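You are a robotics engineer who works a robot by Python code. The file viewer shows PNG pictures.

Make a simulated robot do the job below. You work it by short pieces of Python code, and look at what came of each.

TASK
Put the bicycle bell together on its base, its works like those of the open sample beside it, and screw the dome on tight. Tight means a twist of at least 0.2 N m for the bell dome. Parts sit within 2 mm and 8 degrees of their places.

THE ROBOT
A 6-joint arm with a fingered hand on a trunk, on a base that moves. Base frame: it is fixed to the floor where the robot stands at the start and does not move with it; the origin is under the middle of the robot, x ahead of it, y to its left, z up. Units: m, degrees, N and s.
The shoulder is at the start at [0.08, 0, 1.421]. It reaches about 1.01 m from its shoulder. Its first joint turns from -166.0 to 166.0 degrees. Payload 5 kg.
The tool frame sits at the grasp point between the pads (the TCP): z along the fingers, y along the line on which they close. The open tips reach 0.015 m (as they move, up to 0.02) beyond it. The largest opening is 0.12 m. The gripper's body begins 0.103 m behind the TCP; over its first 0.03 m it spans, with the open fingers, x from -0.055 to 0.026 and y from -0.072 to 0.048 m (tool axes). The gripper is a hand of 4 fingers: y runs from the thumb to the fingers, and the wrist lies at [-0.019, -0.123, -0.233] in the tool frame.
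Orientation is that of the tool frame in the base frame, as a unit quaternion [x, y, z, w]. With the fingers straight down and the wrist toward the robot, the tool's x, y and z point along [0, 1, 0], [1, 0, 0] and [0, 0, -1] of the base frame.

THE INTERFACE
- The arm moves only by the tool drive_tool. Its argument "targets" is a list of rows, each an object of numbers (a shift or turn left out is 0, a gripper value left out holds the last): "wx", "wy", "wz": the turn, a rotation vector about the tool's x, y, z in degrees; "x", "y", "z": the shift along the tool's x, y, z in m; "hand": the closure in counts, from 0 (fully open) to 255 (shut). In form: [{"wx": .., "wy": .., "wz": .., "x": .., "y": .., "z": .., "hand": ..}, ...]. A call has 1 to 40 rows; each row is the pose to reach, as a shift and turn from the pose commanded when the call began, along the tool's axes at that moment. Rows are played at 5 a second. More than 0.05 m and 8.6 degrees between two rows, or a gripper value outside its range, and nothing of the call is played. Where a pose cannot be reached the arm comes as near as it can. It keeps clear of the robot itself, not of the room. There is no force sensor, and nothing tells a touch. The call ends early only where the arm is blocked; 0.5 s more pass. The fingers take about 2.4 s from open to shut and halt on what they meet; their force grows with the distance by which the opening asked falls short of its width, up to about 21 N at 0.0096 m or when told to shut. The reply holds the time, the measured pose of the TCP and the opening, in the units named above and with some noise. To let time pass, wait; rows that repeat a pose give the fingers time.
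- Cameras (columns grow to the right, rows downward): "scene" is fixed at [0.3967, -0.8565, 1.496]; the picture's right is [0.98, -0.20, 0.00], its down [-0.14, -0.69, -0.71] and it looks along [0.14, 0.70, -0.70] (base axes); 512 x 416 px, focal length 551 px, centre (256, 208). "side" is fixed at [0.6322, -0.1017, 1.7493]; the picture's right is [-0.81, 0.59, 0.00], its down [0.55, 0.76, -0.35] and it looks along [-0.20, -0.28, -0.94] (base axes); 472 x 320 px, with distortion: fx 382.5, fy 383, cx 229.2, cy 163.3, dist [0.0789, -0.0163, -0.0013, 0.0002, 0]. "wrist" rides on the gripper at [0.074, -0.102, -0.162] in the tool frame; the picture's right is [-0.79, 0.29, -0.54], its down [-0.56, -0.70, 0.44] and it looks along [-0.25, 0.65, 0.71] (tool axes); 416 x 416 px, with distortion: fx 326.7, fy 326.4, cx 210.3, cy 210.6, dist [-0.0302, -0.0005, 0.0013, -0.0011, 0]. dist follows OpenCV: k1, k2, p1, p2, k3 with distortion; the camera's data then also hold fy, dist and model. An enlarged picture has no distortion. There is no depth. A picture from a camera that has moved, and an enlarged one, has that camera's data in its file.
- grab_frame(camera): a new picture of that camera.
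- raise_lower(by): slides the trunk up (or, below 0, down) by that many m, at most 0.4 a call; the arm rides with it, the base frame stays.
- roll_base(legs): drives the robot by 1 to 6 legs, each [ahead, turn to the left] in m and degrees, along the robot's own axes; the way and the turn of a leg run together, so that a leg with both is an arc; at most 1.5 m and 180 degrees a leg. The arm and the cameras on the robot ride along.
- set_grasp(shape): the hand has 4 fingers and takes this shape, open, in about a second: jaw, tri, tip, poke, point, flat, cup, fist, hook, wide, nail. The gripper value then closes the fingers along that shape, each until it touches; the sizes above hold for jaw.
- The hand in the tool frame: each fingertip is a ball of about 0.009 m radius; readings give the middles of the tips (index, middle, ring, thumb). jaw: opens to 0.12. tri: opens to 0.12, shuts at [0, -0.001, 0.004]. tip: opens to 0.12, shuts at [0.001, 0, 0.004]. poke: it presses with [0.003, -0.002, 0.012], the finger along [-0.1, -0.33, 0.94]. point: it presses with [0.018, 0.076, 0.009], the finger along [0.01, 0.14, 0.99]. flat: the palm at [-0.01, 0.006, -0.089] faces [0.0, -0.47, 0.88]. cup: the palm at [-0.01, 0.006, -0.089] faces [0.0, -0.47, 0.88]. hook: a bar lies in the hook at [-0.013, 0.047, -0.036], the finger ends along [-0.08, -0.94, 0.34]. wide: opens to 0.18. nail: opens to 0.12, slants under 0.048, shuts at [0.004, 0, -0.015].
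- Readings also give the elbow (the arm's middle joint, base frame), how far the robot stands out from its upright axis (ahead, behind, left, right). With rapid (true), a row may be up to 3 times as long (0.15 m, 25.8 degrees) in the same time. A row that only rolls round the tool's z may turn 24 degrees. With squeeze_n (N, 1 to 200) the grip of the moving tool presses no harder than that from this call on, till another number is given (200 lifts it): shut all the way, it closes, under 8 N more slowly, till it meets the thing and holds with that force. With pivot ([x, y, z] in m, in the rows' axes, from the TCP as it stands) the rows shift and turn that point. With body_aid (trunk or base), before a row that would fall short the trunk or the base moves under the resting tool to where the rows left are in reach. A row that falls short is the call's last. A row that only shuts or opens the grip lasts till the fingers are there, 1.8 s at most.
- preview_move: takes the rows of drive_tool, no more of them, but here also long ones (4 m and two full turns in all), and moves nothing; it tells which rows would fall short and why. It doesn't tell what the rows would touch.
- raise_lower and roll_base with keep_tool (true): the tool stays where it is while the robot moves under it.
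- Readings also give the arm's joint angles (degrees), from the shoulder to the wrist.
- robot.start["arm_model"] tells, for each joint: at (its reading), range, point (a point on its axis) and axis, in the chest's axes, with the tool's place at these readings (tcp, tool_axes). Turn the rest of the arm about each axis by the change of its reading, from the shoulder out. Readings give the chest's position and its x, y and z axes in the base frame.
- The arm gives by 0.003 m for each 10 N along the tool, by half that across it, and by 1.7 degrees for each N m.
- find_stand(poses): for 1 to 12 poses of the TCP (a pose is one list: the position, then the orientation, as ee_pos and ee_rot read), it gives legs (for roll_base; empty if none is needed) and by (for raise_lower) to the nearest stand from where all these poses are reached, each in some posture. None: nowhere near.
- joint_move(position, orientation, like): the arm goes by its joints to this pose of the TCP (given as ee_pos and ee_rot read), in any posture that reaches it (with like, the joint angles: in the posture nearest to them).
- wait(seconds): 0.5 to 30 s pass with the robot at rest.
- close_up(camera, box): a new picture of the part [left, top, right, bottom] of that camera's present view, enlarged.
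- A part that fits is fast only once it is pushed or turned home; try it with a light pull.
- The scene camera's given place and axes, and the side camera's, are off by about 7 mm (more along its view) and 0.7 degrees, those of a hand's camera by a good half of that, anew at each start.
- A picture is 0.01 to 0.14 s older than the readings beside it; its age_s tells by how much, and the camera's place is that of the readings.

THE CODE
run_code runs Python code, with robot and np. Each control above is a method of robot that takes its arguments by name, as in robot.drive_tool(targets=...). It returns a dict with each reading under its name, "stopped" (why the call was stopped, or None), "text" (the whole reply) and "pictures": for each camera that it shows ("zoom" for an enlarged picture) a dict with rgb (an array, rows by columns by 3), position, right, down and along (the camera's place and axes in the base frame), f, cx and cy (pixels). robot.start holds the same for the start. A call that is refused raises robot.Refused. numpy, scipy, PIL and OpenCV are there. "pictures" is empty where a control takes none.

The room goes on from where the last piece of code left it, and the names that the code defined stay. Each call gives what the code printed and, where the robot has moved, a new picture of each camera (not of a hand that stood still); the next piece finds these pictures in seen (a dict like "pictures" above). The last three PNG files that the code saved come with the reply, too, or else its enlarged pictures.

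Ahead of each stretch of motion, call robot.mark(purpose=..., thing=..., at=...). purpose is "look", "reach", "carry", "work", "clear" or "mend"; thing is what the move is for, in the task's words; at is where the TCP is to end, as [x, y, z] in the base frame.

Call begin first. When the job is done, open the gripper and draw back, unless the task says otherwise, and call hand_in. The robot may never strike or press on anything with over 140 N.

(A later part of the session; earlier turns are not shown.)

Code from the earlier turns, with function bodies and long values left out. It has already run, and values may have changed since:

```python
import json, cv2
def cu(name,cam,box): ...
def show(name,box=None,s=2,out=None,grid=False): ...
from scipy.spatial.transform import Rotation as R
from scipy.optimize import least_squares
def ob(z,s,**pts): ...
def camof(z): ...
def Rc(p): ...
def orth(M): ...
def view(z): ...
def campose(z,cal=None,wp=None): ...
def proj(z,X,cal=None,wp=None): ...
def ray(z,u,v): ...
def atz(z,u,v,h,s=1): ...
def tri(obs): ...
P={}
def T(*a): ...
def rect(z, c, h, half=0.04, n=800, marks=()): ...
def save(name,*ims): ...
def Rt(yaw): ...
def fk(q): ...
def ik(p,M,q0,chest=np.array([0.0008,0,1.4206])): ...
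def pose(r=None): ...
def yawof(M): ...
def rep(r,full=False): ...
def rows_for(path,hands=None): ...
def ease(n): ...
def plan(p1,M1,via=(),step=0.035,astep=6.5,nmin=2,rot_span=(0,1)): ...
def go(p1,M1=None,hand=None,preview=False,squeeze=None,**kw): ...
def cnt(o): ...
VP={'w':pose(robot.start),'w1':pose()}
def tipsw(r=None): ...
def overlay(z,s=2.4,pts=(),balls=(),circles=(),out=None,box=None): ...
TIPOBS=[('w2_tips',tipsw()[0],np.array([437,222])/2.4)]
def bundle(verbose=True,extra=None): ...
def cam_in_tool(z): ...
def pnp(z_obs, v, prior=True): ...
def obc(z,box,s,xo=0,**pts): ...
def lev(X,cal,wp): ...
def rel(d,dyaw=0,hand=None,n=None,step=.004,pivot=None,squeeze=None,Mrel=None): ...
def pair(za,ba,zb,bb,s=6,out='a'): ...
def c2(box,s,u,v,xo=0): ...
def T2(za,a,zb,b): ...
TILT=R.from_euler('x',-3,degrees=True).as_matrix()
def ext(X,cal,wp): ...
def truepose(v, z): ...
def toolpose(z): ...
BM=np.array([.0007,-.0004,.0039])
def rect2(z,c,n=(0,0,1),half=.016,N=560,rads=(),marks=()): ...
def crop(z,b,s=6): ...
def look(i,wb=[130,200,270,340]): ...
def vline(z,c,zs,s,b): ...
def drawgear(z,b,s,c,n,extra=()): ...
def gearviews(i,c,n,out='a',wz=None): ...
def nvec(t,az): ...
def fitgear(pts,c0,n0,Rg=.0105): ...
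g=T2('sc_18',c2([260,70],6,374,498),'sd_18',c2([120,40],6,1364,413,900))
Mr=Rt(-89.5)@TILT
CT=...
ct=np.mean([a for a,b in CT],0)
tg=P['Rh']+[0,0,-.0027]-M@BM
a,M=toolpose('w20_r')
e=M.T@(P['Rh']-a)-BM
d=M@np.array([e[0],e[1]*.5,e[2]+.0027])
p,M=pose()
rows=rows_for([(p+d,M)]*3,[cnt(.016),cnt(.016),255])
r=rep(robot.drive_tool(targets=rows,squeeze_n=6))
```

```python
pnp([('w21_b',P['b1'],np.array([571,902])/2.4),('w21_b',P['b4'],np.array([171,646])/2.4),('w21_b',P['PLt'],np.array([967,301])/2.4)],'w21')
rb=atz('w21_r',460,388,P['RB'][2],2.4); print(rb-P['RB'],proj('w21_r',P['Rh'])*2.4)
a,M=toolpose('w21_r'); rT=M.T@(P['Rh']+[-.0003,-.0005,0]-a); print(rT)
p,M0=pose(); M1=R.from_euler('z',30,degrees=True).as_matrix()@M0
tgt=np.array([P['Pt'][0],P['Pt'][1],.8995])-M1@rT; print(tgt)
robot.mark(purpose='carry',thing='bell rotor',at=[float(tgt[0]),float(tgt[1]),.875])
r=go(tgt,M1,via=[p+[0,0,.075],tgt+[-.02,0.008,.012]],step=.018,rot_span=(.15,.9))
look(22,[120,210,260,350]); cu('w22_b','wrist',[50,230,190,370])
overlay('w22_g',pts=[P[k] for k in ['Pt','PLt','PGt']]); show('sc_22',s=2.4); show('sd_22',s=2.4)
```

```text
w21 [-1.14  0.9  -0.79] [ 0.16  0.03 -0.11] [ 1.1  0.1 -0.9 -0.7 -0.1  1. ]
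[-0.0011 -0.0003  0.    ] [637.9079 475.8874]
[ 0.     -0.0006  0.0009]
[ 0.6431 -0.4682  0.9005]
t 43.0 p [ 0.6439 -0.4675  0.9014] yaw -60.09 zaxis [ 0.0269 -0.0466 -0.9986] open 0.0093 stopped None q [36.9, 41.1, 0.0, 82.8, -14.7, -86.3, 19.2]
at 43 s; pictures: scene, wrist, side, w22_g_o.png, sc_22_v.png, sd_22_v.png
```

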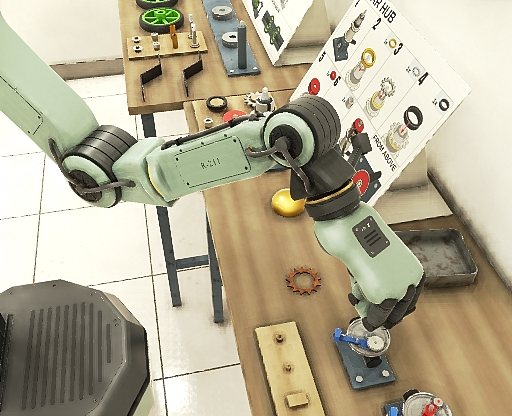

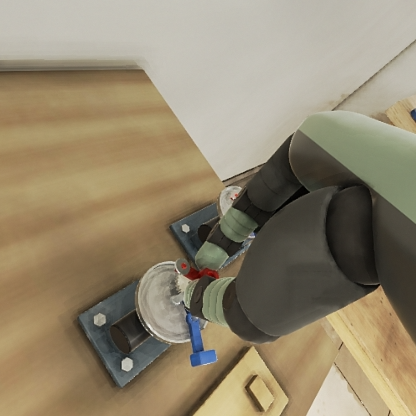

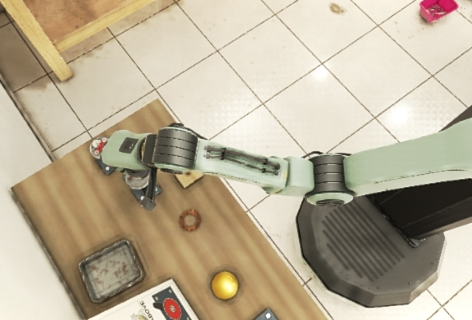

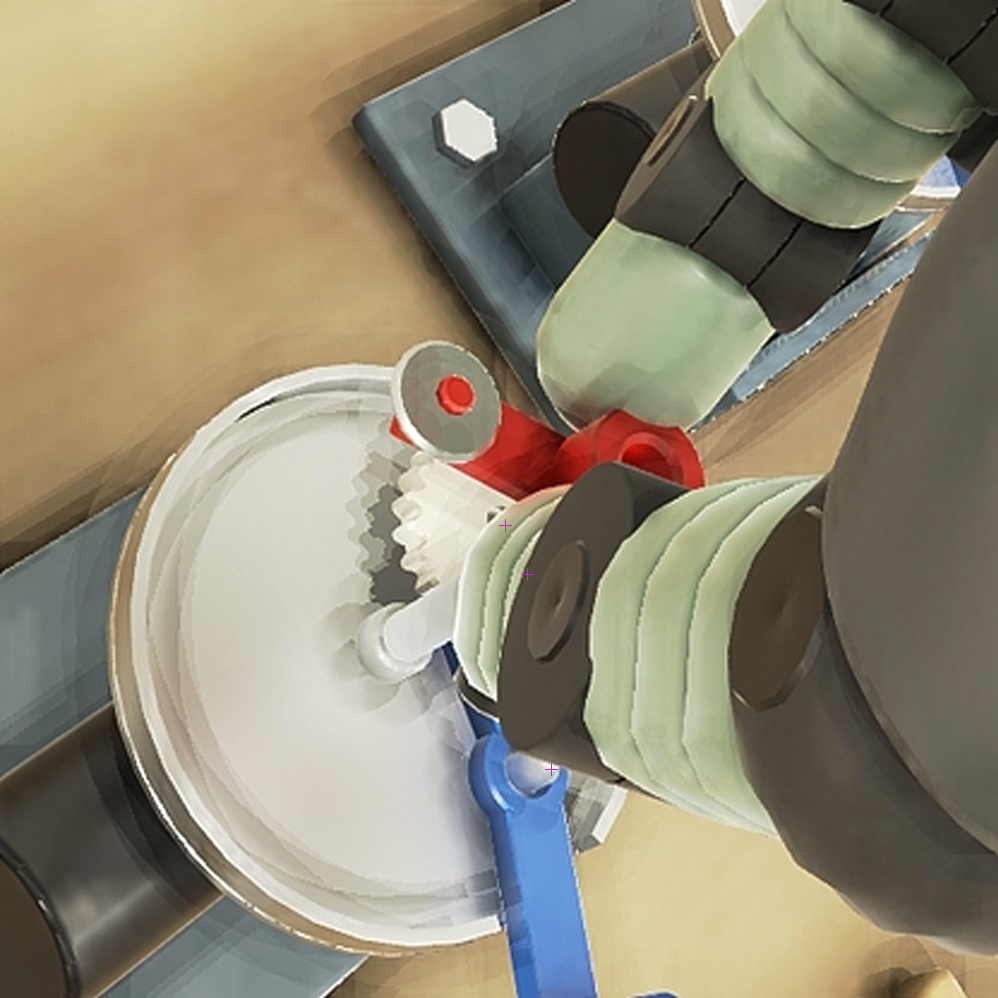

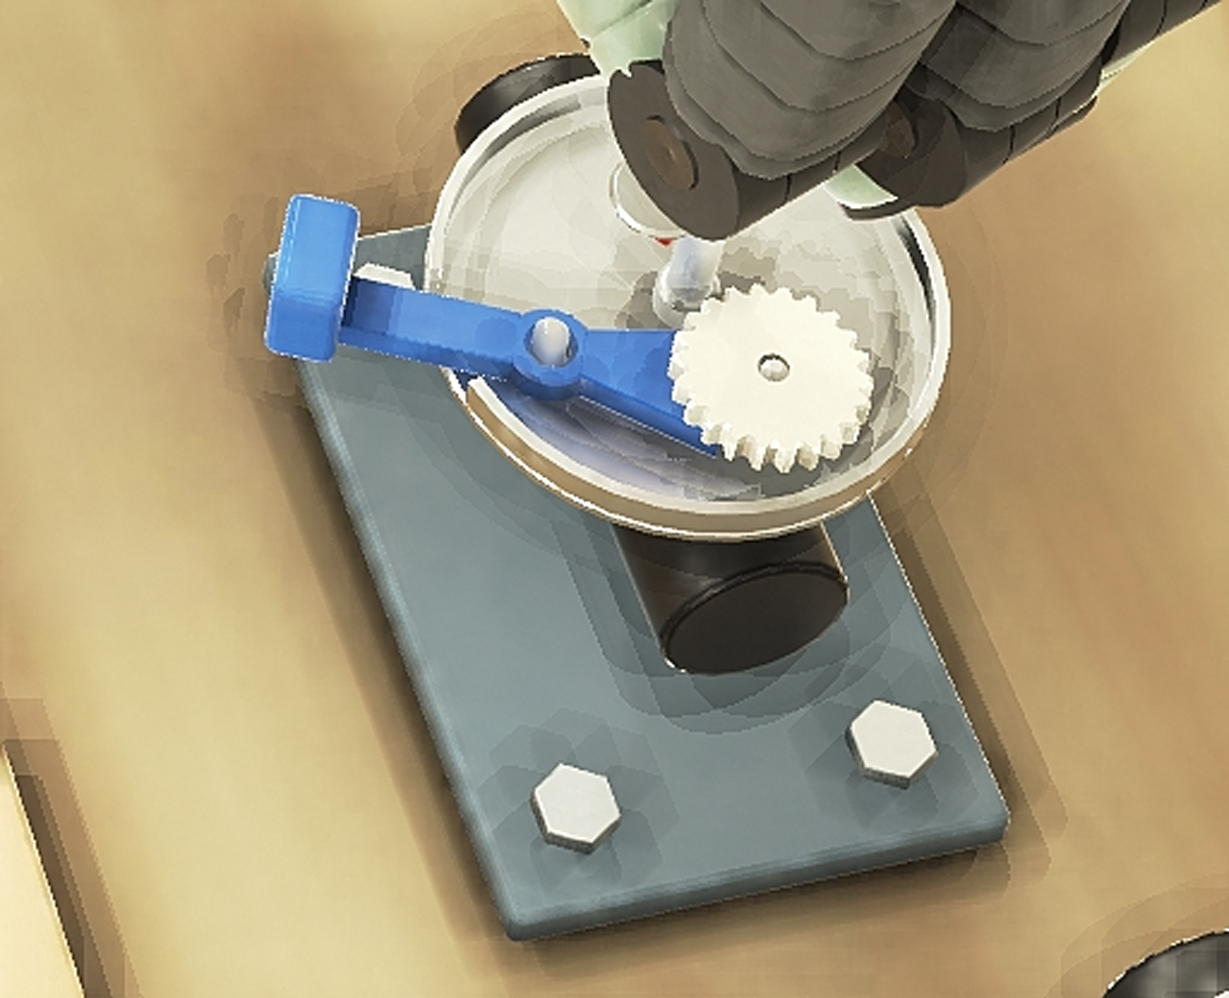

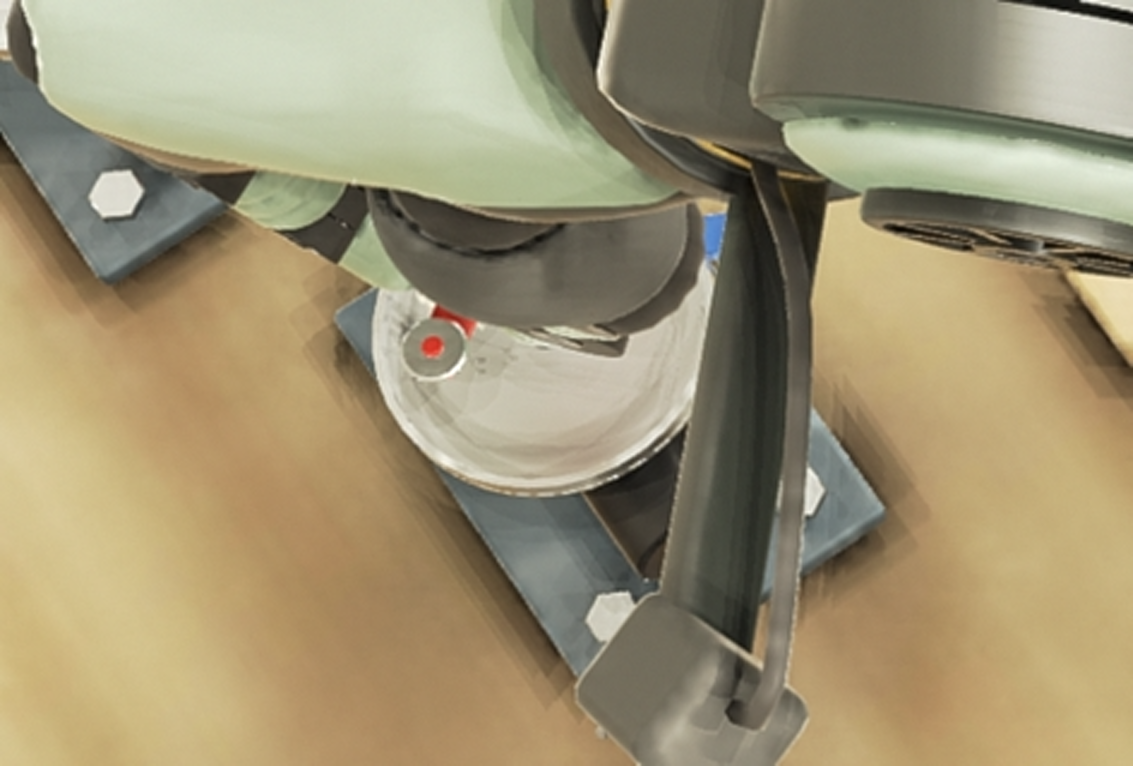

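```python
def circ3(c,M,r,n=90):
    a=np.linspace(0,2*np.pi,n); return c+r*(np.cos(a)[:,None]*M[:,0]+np.sin(a)[:,None]*M[:,1])
RM=dict(wz=-.0053,wr=.0054,hr=.0062,ch=.0035)
def rotor_curves(c,M):
    L=[circ3(c,M,RM['ch']),circ3(c+M@[0,0,-.0006],M,RM['hr']),circ3(c+M@[0,0,-.0095],M,RM['hr']),circ3(c+M@[0,0,-.014],M,.0028)]
    for sg in (1,-1): L+=[circ3(c+M@[sg*.018,0,-.0036],M,.0013),circ3(c+M@[sg*.018,0,RM['wz']],M,RM['wr'])]
    return L
def draw(z,b,s,curves,pts=(),col=(0,0,255)):
    im=crop(z,b,s).copy()
    for X in curves:
        u=(proj(z,X)-b[:2])*s-.5; cv2.polylines(im,[(u*16).round().astype(np.int32)],False,col,1,cv2.LINE_AA,4)
    for X in pts:
        u=(proj(z,X)-b[:2])*s; cv2.drawMarker(im,(int(u[0]),int(u[1])),(255,0,255),cv2.MARKER_CROSS,10,1)
    return im
Mr0=R.from_euler('z',.6,degrees=True).as_matrix()
save('a',draw('w20_r',[145,110,180],5,rotor_curves(P['Rh'],Mr0)),draw('sc_rotor',[140,50,225],4,rotor_curves(P['Rh'],Mr0)))
overlay('w22_b',pts=[P[k] for k in ['b1','b4','PLt']])
```

```text
at 43 s; pictures: a.png, w22_b_o.png
```

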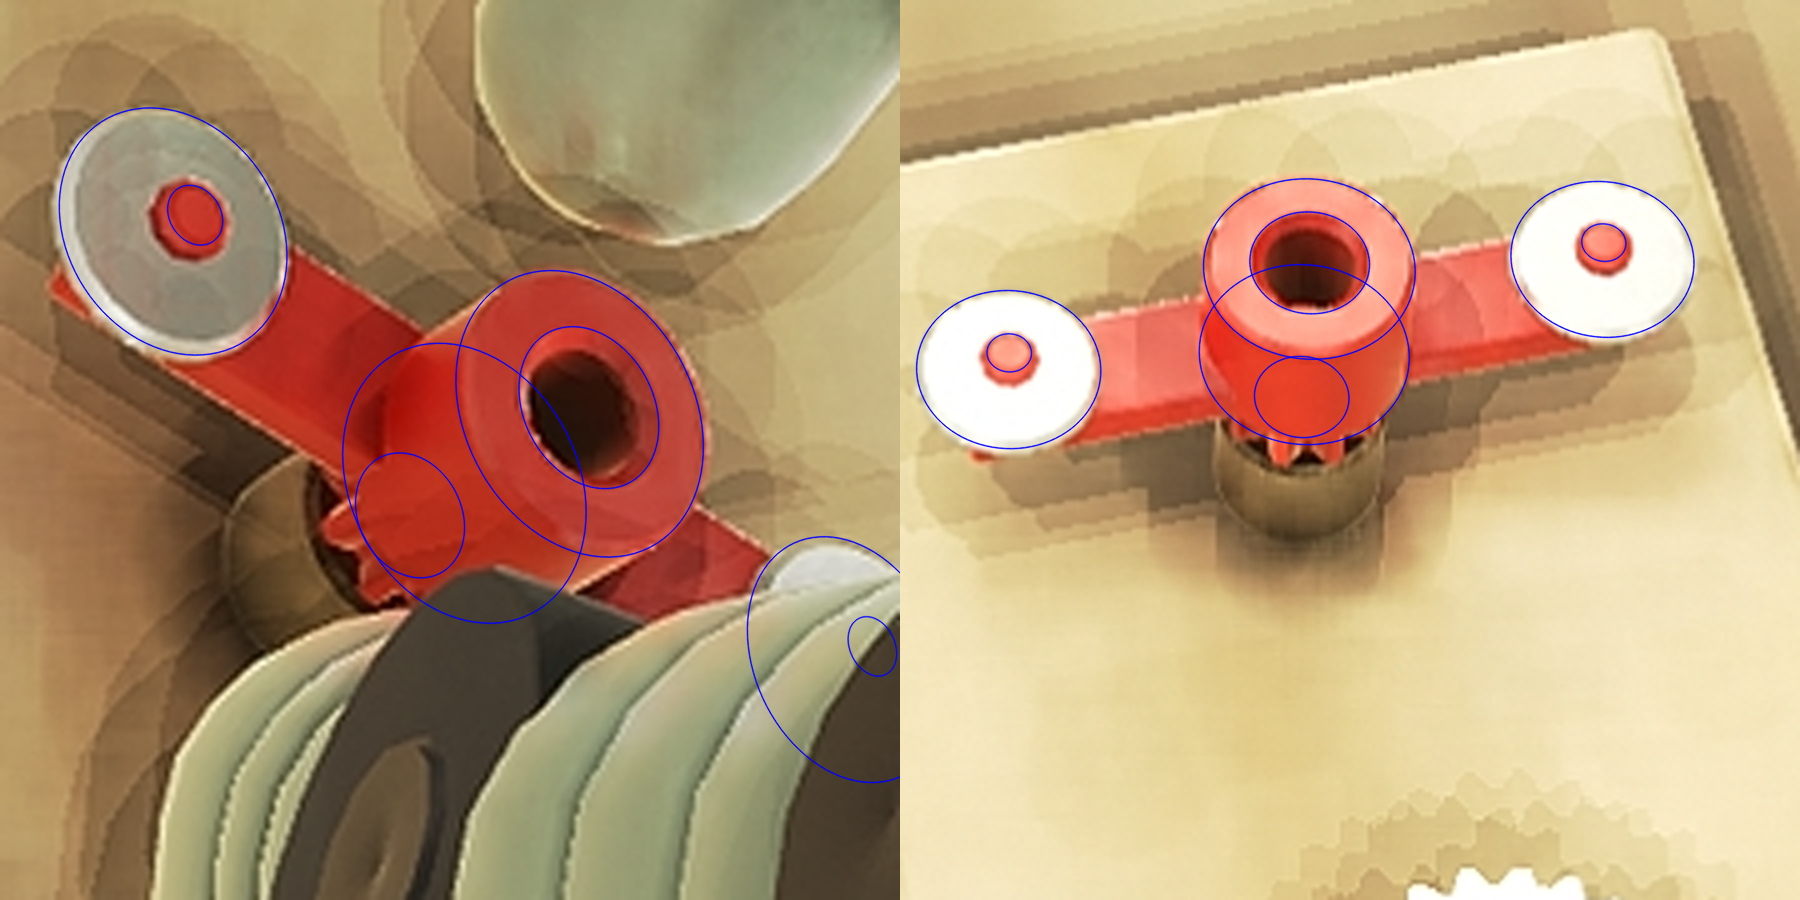

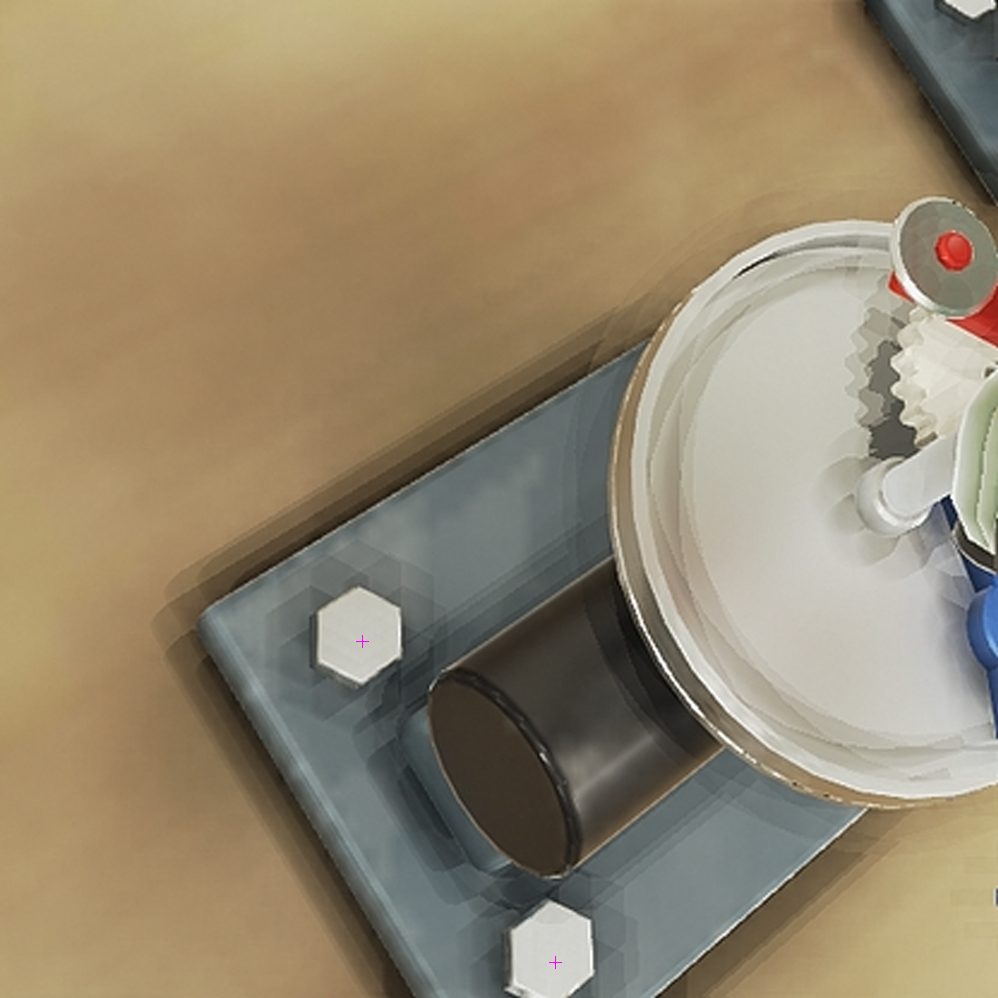

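```python
pnp([('w22_b',P['b4'],np.array([359,635])/2.4),('w22_b',P['b1'],np.array([552,952])/2.4),('w22_g',P['s4'],np.array([468,127])/2.4)],'w22')
a,M=toolpose('w22_g'); c=a+M@rT; Mq=R.from_euler('z',30.3,degrees=True).as_matrix(); print(c,c-P['Pt'])
print(T2('w22_g',np.array([458,393])/2.4,'sd_22',np.array([432,346])/2.4)-(c+Mq@[.018,0,-.0036]))
def rotviews(i,c,Mq,out='a',bs=[230,30,100],bd=[150,100,75]):
    cv=rotor_curves(c,Mq); coll=[circ3(np.array([*P['Pt'][:2],.8533]),np.eye(3),.0035),circ3(np.array([*P['Pt'][:2],.8572]),np.eye(3),.003)]
    save(out,draw(f'w{i}_g',[145,120,180],5,cv+coll,[P['PGt']]),np.vstack([draw(f'sc_{i}',bs,4.5,cv),draw(f'sd_{i}',bd,6,cv)]))
rotviews(22,c,Mq)
```

```text
w22 [-0.47 -0.06  0.1 ] [ 0.05  0.08 -0.03] [ 0.2 -1.   0.2  0.9 -0.4  0.2]
[ 0.6445 -0.468   0.9007] [ 0.0017 -0.0002  0.0212]
[ 0.659 -0.458  0.898] 0.1 0.0
[-0.0011  0.0009  0.0009]
at 43 s; pictures: a.png
```

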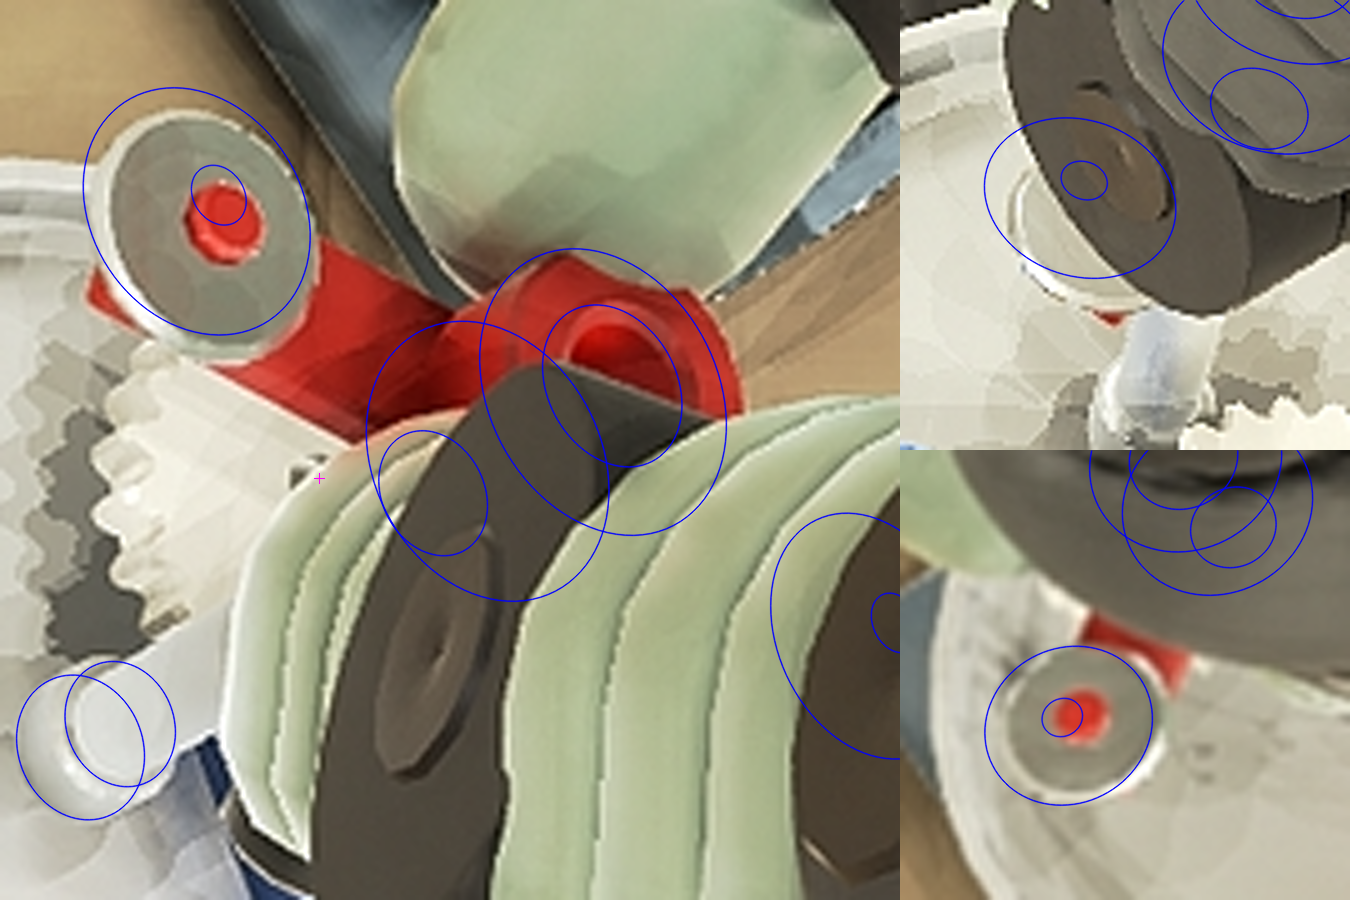

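```python
def fitrot(obs,c0,M0):
    def f(x):
        c=c0+x[:3]; M=R.from_rotvec(x[3:]).as_matrix()@M0
        r=[(proj(z,c+M@np.array(m))-uv)/sg for z,m,uv,sg in obs]
        return np.r_[np.ravel(r),x[:3]/.001,x[3:]/np.radians(3)]
    s=least_squares(f,np.zeros(6),x_scale=1e-3); c=c0+s.x[:3]; M=R.from_rotvec(s.x[3:]).as_matrix()@M0
    print('c',c,'n',M[:,2],'yaw',np.degrees(np.arctan2(M[1,0],M[0,0])),'foot-post',c-M[:,2]*.014-P['Pt'],s.fun.round(1)); return c,M
c22,M22=fitrot([('w22_g',[.018,0,-.0036],c2([145,120],5,228,218),.6),('sd_22',[.018,0,-.0036],np.array([432,346])/2.4,.6),('sc_22',[-.018,0,-.0053],c2([230,30],4.5,1102,231,900),1),('w22_g',[0,0,0],c2([145,120],5,628,397),1)],c,Mq)
rotviews(22,c22,M22)
```

```text
c [ 0.644  -0.4684  0.9005] n [-0.0616  0.0207  0.9979] yaw 34.87939735999396 foot-post [ 0.0021 -0.001   0.0071] [ 0.2  0.3 -0.1 -0.3 -0.7 -0.2 -0.8 -1.1 -0.5 -0.5 -0.1 -0.4 -1.2  1.5]
at 43 s; pictures: a.png
```

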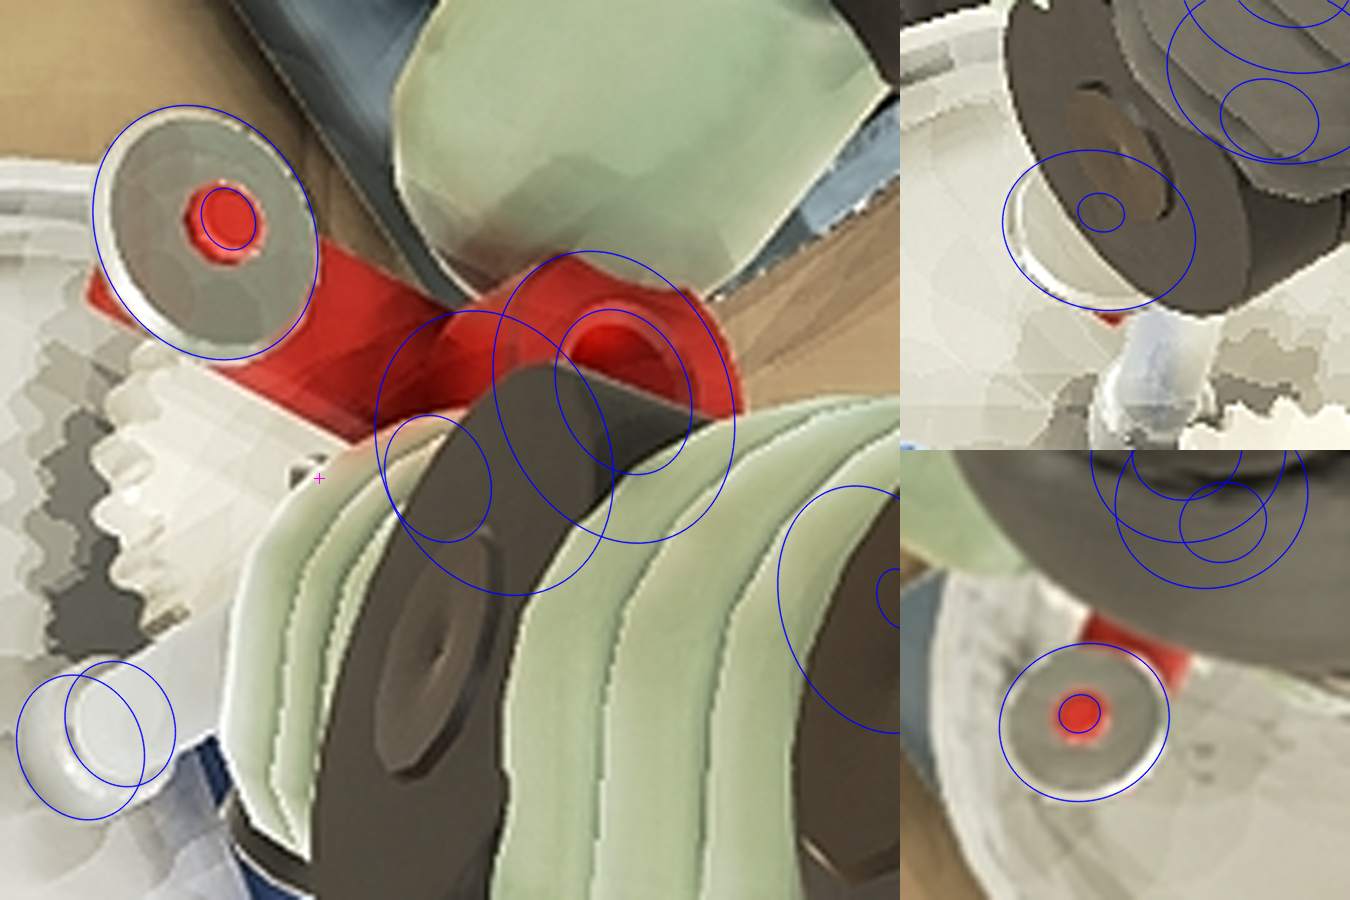

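```python
p,M=pose(); piv=p+M@rT; Q=R.from_euler('z',-4.5,degrees=True).as_matrix(); path=[]
for f,dz in [(.4,-.001),(.85,-.003),(1,-.005),(1,-.007),(1,-.009),(1,-.0105),(1,-.0115)]:
    Qf=R.from_euler('z',-4.5*f,degrees=True).as_matrix(); path.append((piv+Qf@(p-piv)+[-.0017*f,.0008*f,dz],Qf@M))
r=rep(robot.drive_tool(targets=rows_for(path))); print(r['fingertips'])
look(23,[120,210,260,350]); cu('w23_b','wrist',[50,230,190,370])
cq=c22+[-.0017,.0008,-.0115]; rotviews(23,cq,Q@M22,bs=[220,50,100]); overlay('w23_b',pts=[P[k] for k in ['b1','b4','PLt']])
```

```text
t 44.7 p [ 0.641  -0.4682  0.8908] yaw -64.10 zaxis [ 0.0272 -0.0471 -0.9985] open 0.0088 stopped None q [36.2, 40.3, 0.0, 82.3, -17.5, -85.9, 23.4]
[[0.0018, 0.012, 0.0055], [-0.0114, -0.0034, -0.0697], [-0.0337, -0.0043, -0.0777], [0.0016, -0.0135, 0.0034]]
at 45 s; pictures: scene, wrist, side, a.png, w23_b_o.png
```

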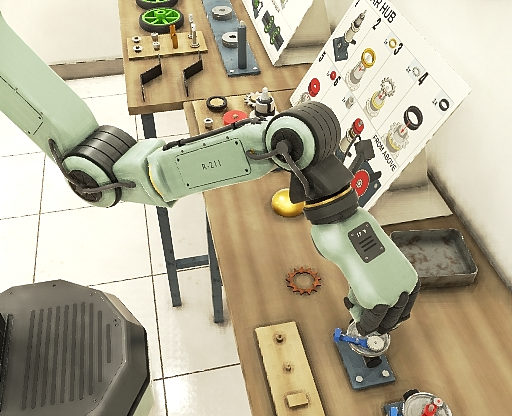

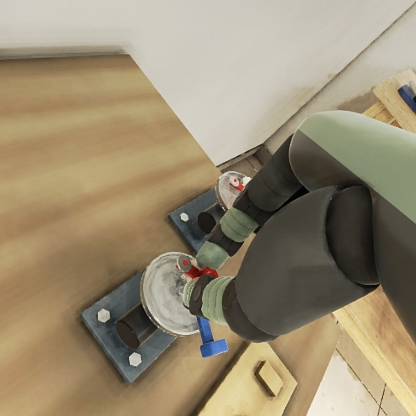

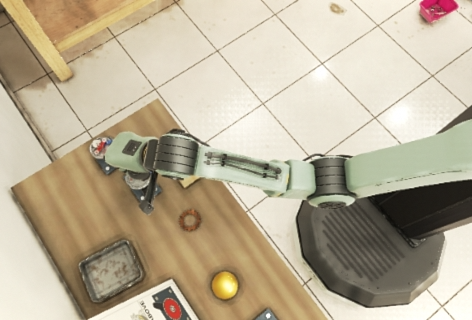

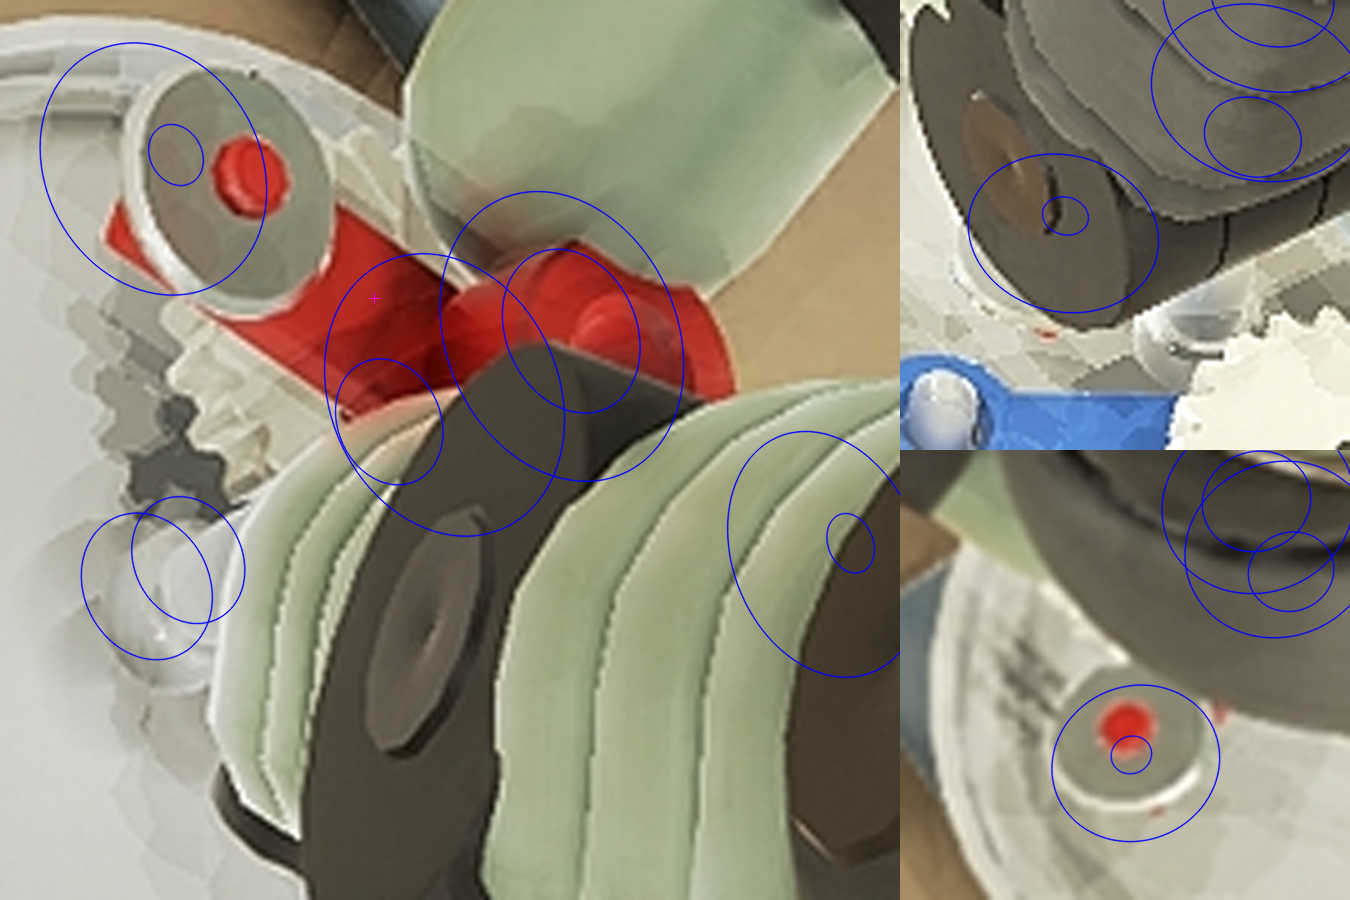

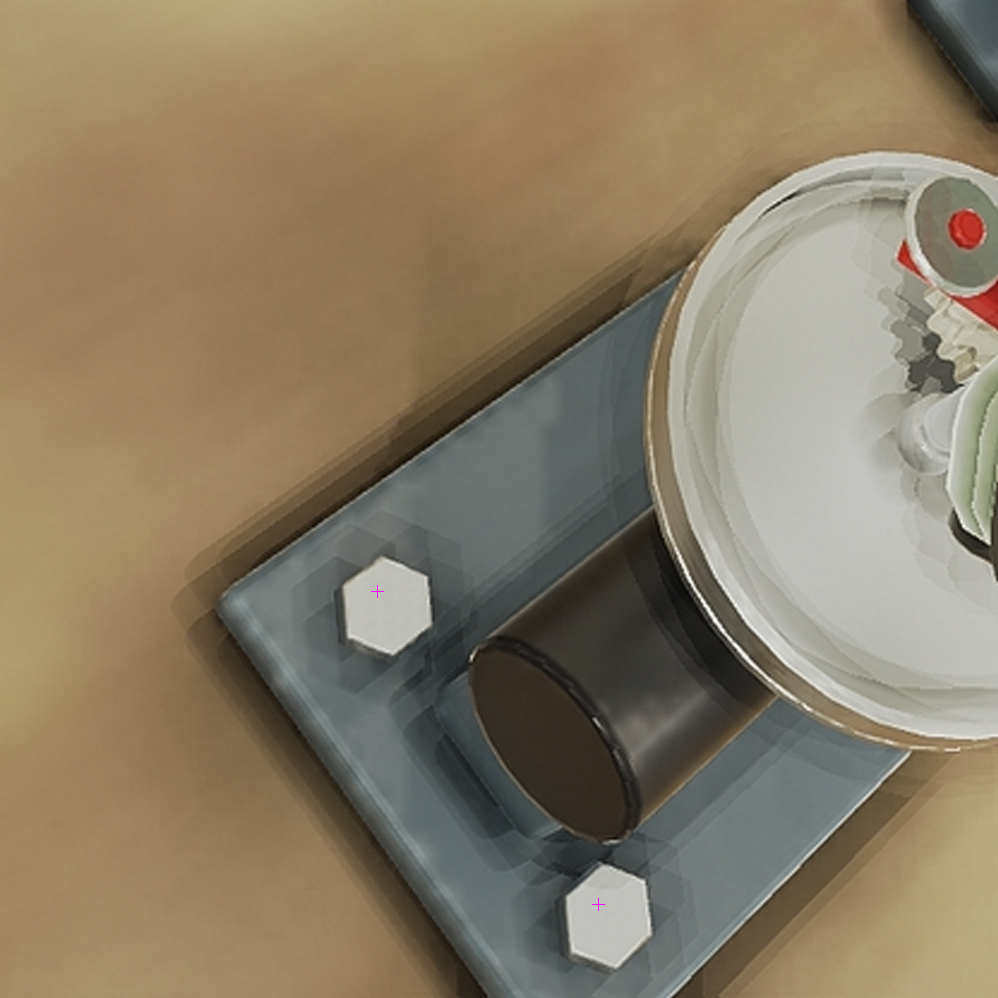

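```python
pnp([('w23_b',P['b4'],np.array([388,605])/2.4),('w23_b',P['b1'],np.array([609,915])/2.4)],'w23')
a,M=toolpose('w23_g'); print(a,toolpose('w22_g')[0])
c23,M23=fitrot([('w23_g',[.018,0,-.0036],c2([145,120],5,257,174),.6),('sd_23',[.018,0,-.0036],c2([150,100],6,1126,726-450,900),.6),('sc_23',[-.018,0,-.0053],c2([220,50],4.5,1046,252,900),1.5),('w23_g',[0,0,0],c2([145,120],5,630,372),1)],cq,R.from_rotvec(np.radians(8)*np.array([.5,-.866,0])).as_matrix()@Q@M22)
rotviews(23,c23,M23,bs=[220,50,100]); show('w23_g',s=2.4); show('sc_23',s=2.4)
```

```text
w23 [0.95 0.2  0.24] [ 0.02 -0.14  0.03] [-0.3 -0.7  0.1  0.5]
[ 0.6412 -0.4676  0.8905] [ 0.6448 -0.4684  0.9017]
c [ 0.6409 -0.4683  0.8895] n [-0.1567 -0.0337  0.9871] yaw 29.68294052374561 foot-post [ 0.0003 -0.0001 -0.0038] [-0.2 -0.7  1.3 -0.4  0.1  0.  -0.4 -0.1 -1.4 -0.7  0.4 -0.2  0.5 -0.2]
at 45 s; pictures: a.png, w23_g_v.png, sc_23_v.png
```

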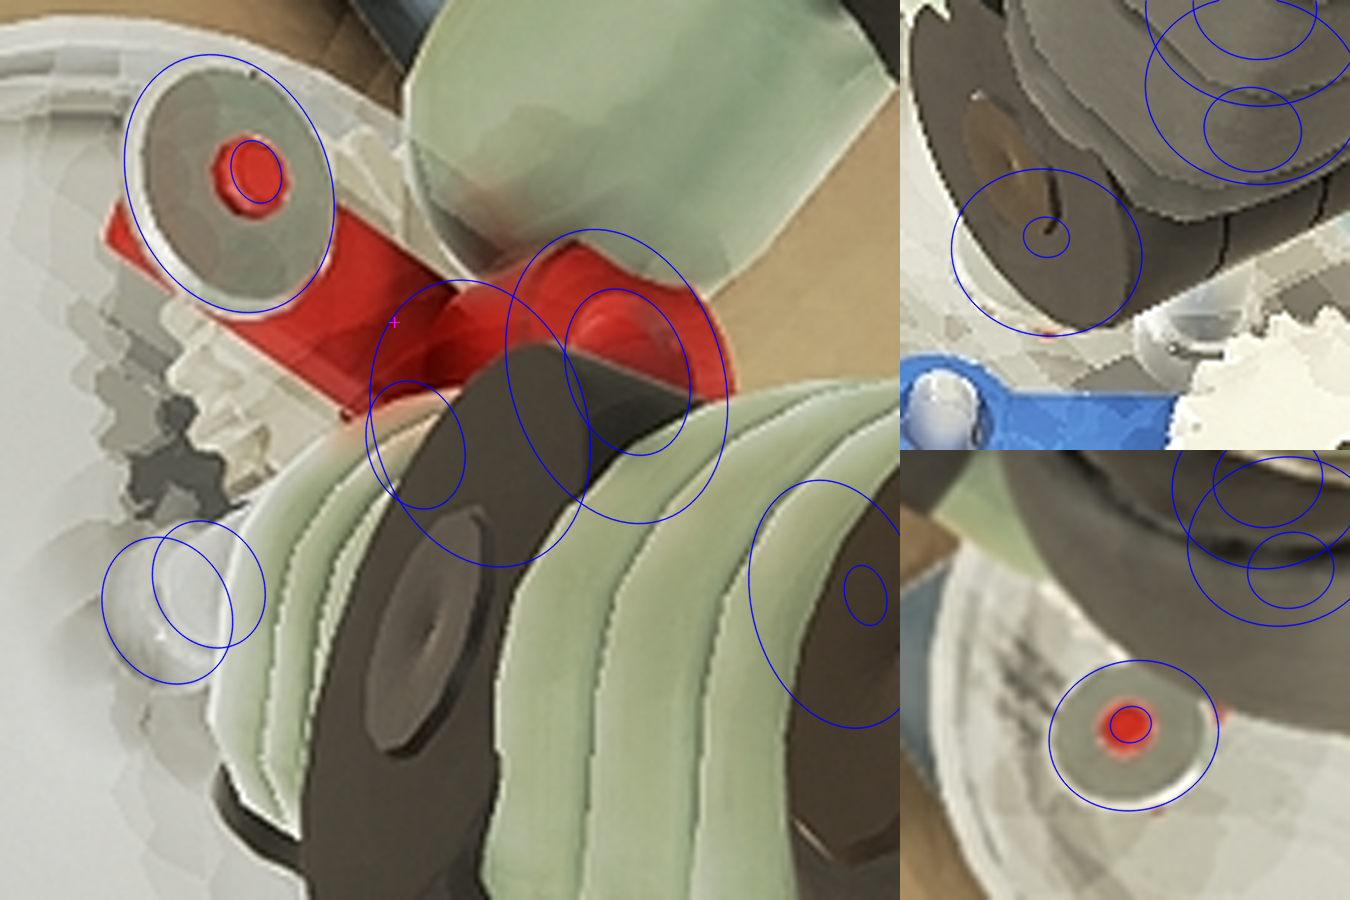

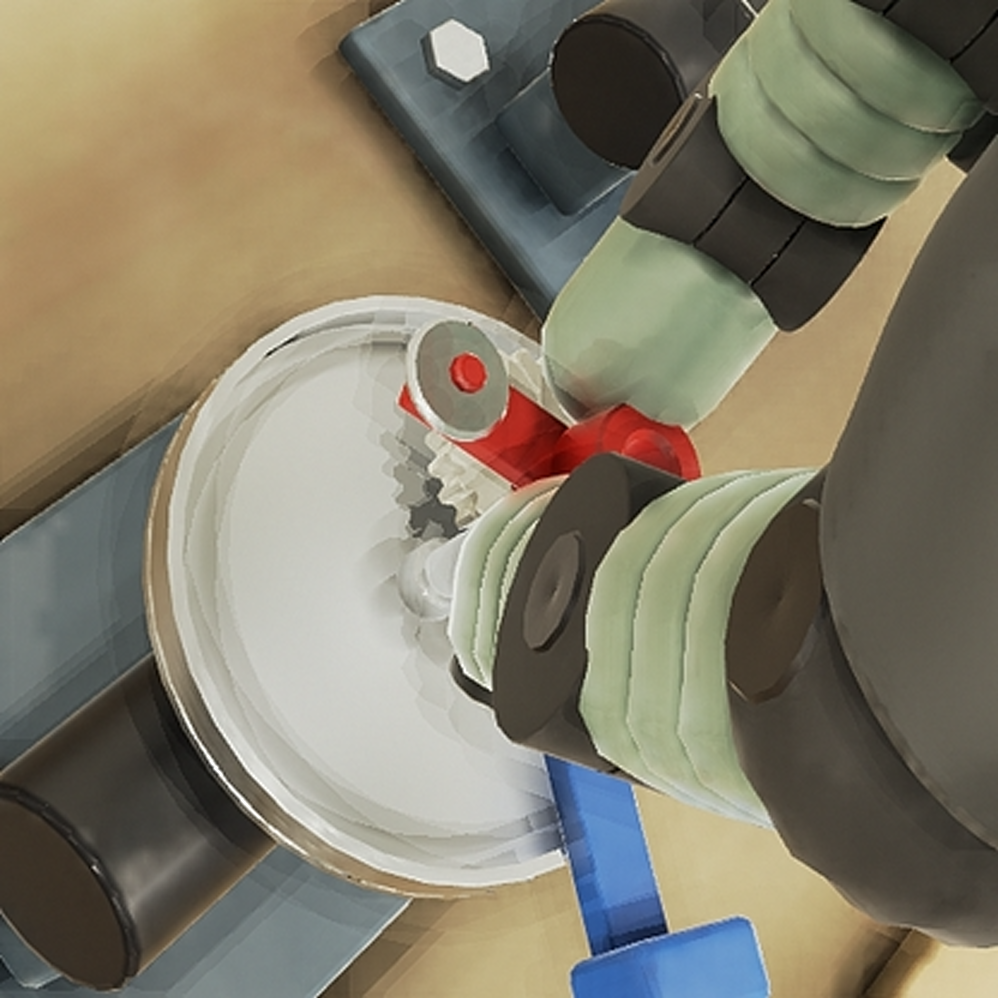

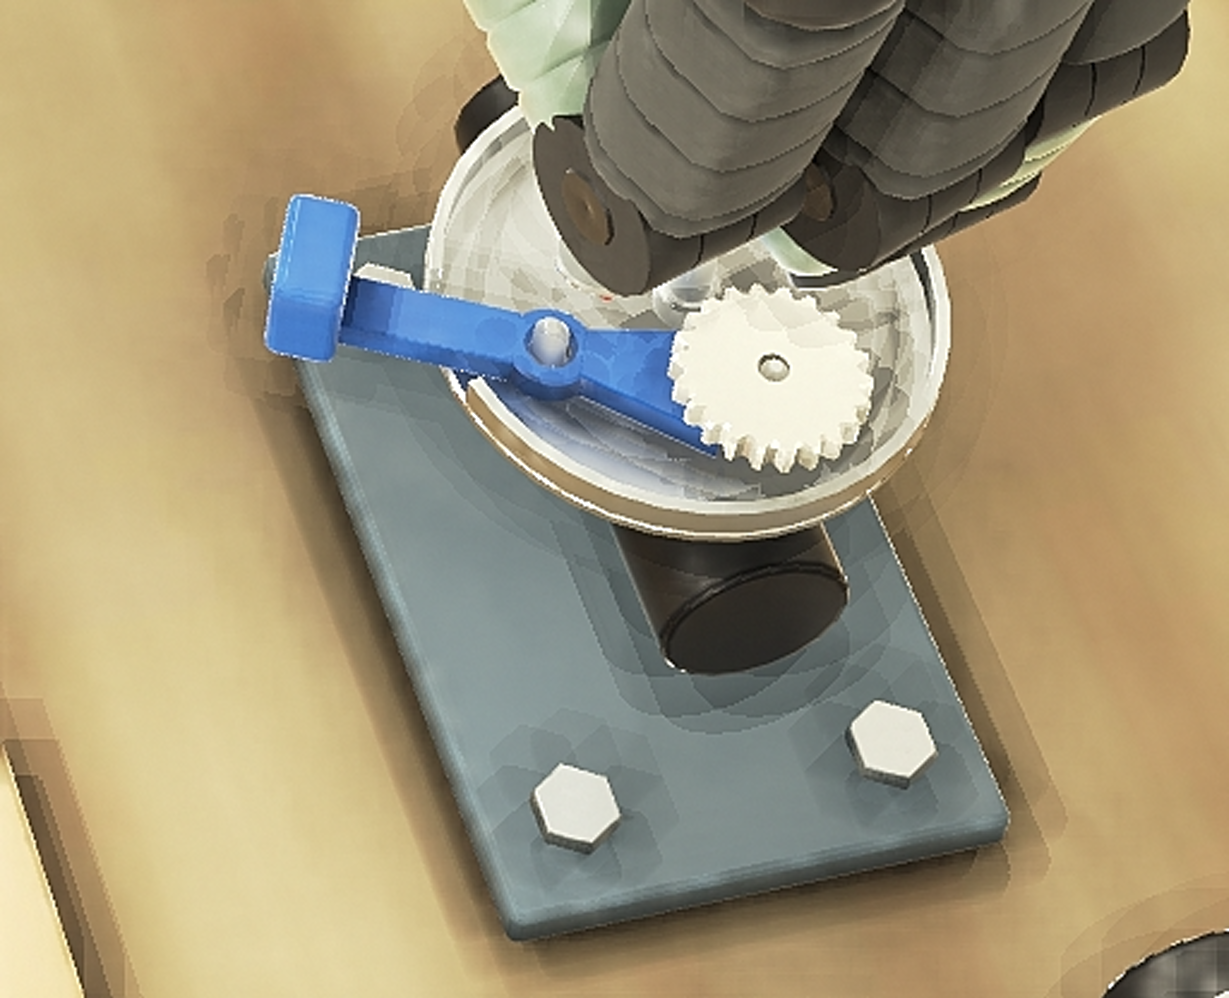

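```python
p,M=pose(); path=[(p+np.array([.0018*f,.0006*f,dz]),M) for f,dz in [(.6,-.0003),(1,-.001),(1,-.003),(1,-.005),(1,-.007)]]
r=rep(robot.drive_tool(targets=rows_for(path))); print(r['fingertips'])
look(24,[120,210,260,350]); cu('w24_b','wrist',[50,230,190,370])
cq=np.array([*P['Pt'][:2],.8825]); Mq=R.from_euler('z',30,degrees=True).as_matrix(); rotviews(24,cq,Mq,bs=[220,60,100]); overlay('w24_b',pts=[P[k] for k in ['b1','b4','PLt']])
```

```text
t 46.1 p [ 0.6434 -0.4672  0.8835] yaw -63.99 zaxis [ 0.0273 -0.047  -0.9985] open 0.0088 stopped None q [36.1, 40.0, 0.0, 81.4, -17.6, -85.0, 23.8]
[[0.0018, 0.012, 0.0055], [-0.0114, -0.0034, -0.0697], [-0.0337, -0.0043, -0.0777], [0.0016, -0.0135, 0.0034]]
at 46 s; pictures: scene, wrist, side, a.png, w24_b_o.png
```

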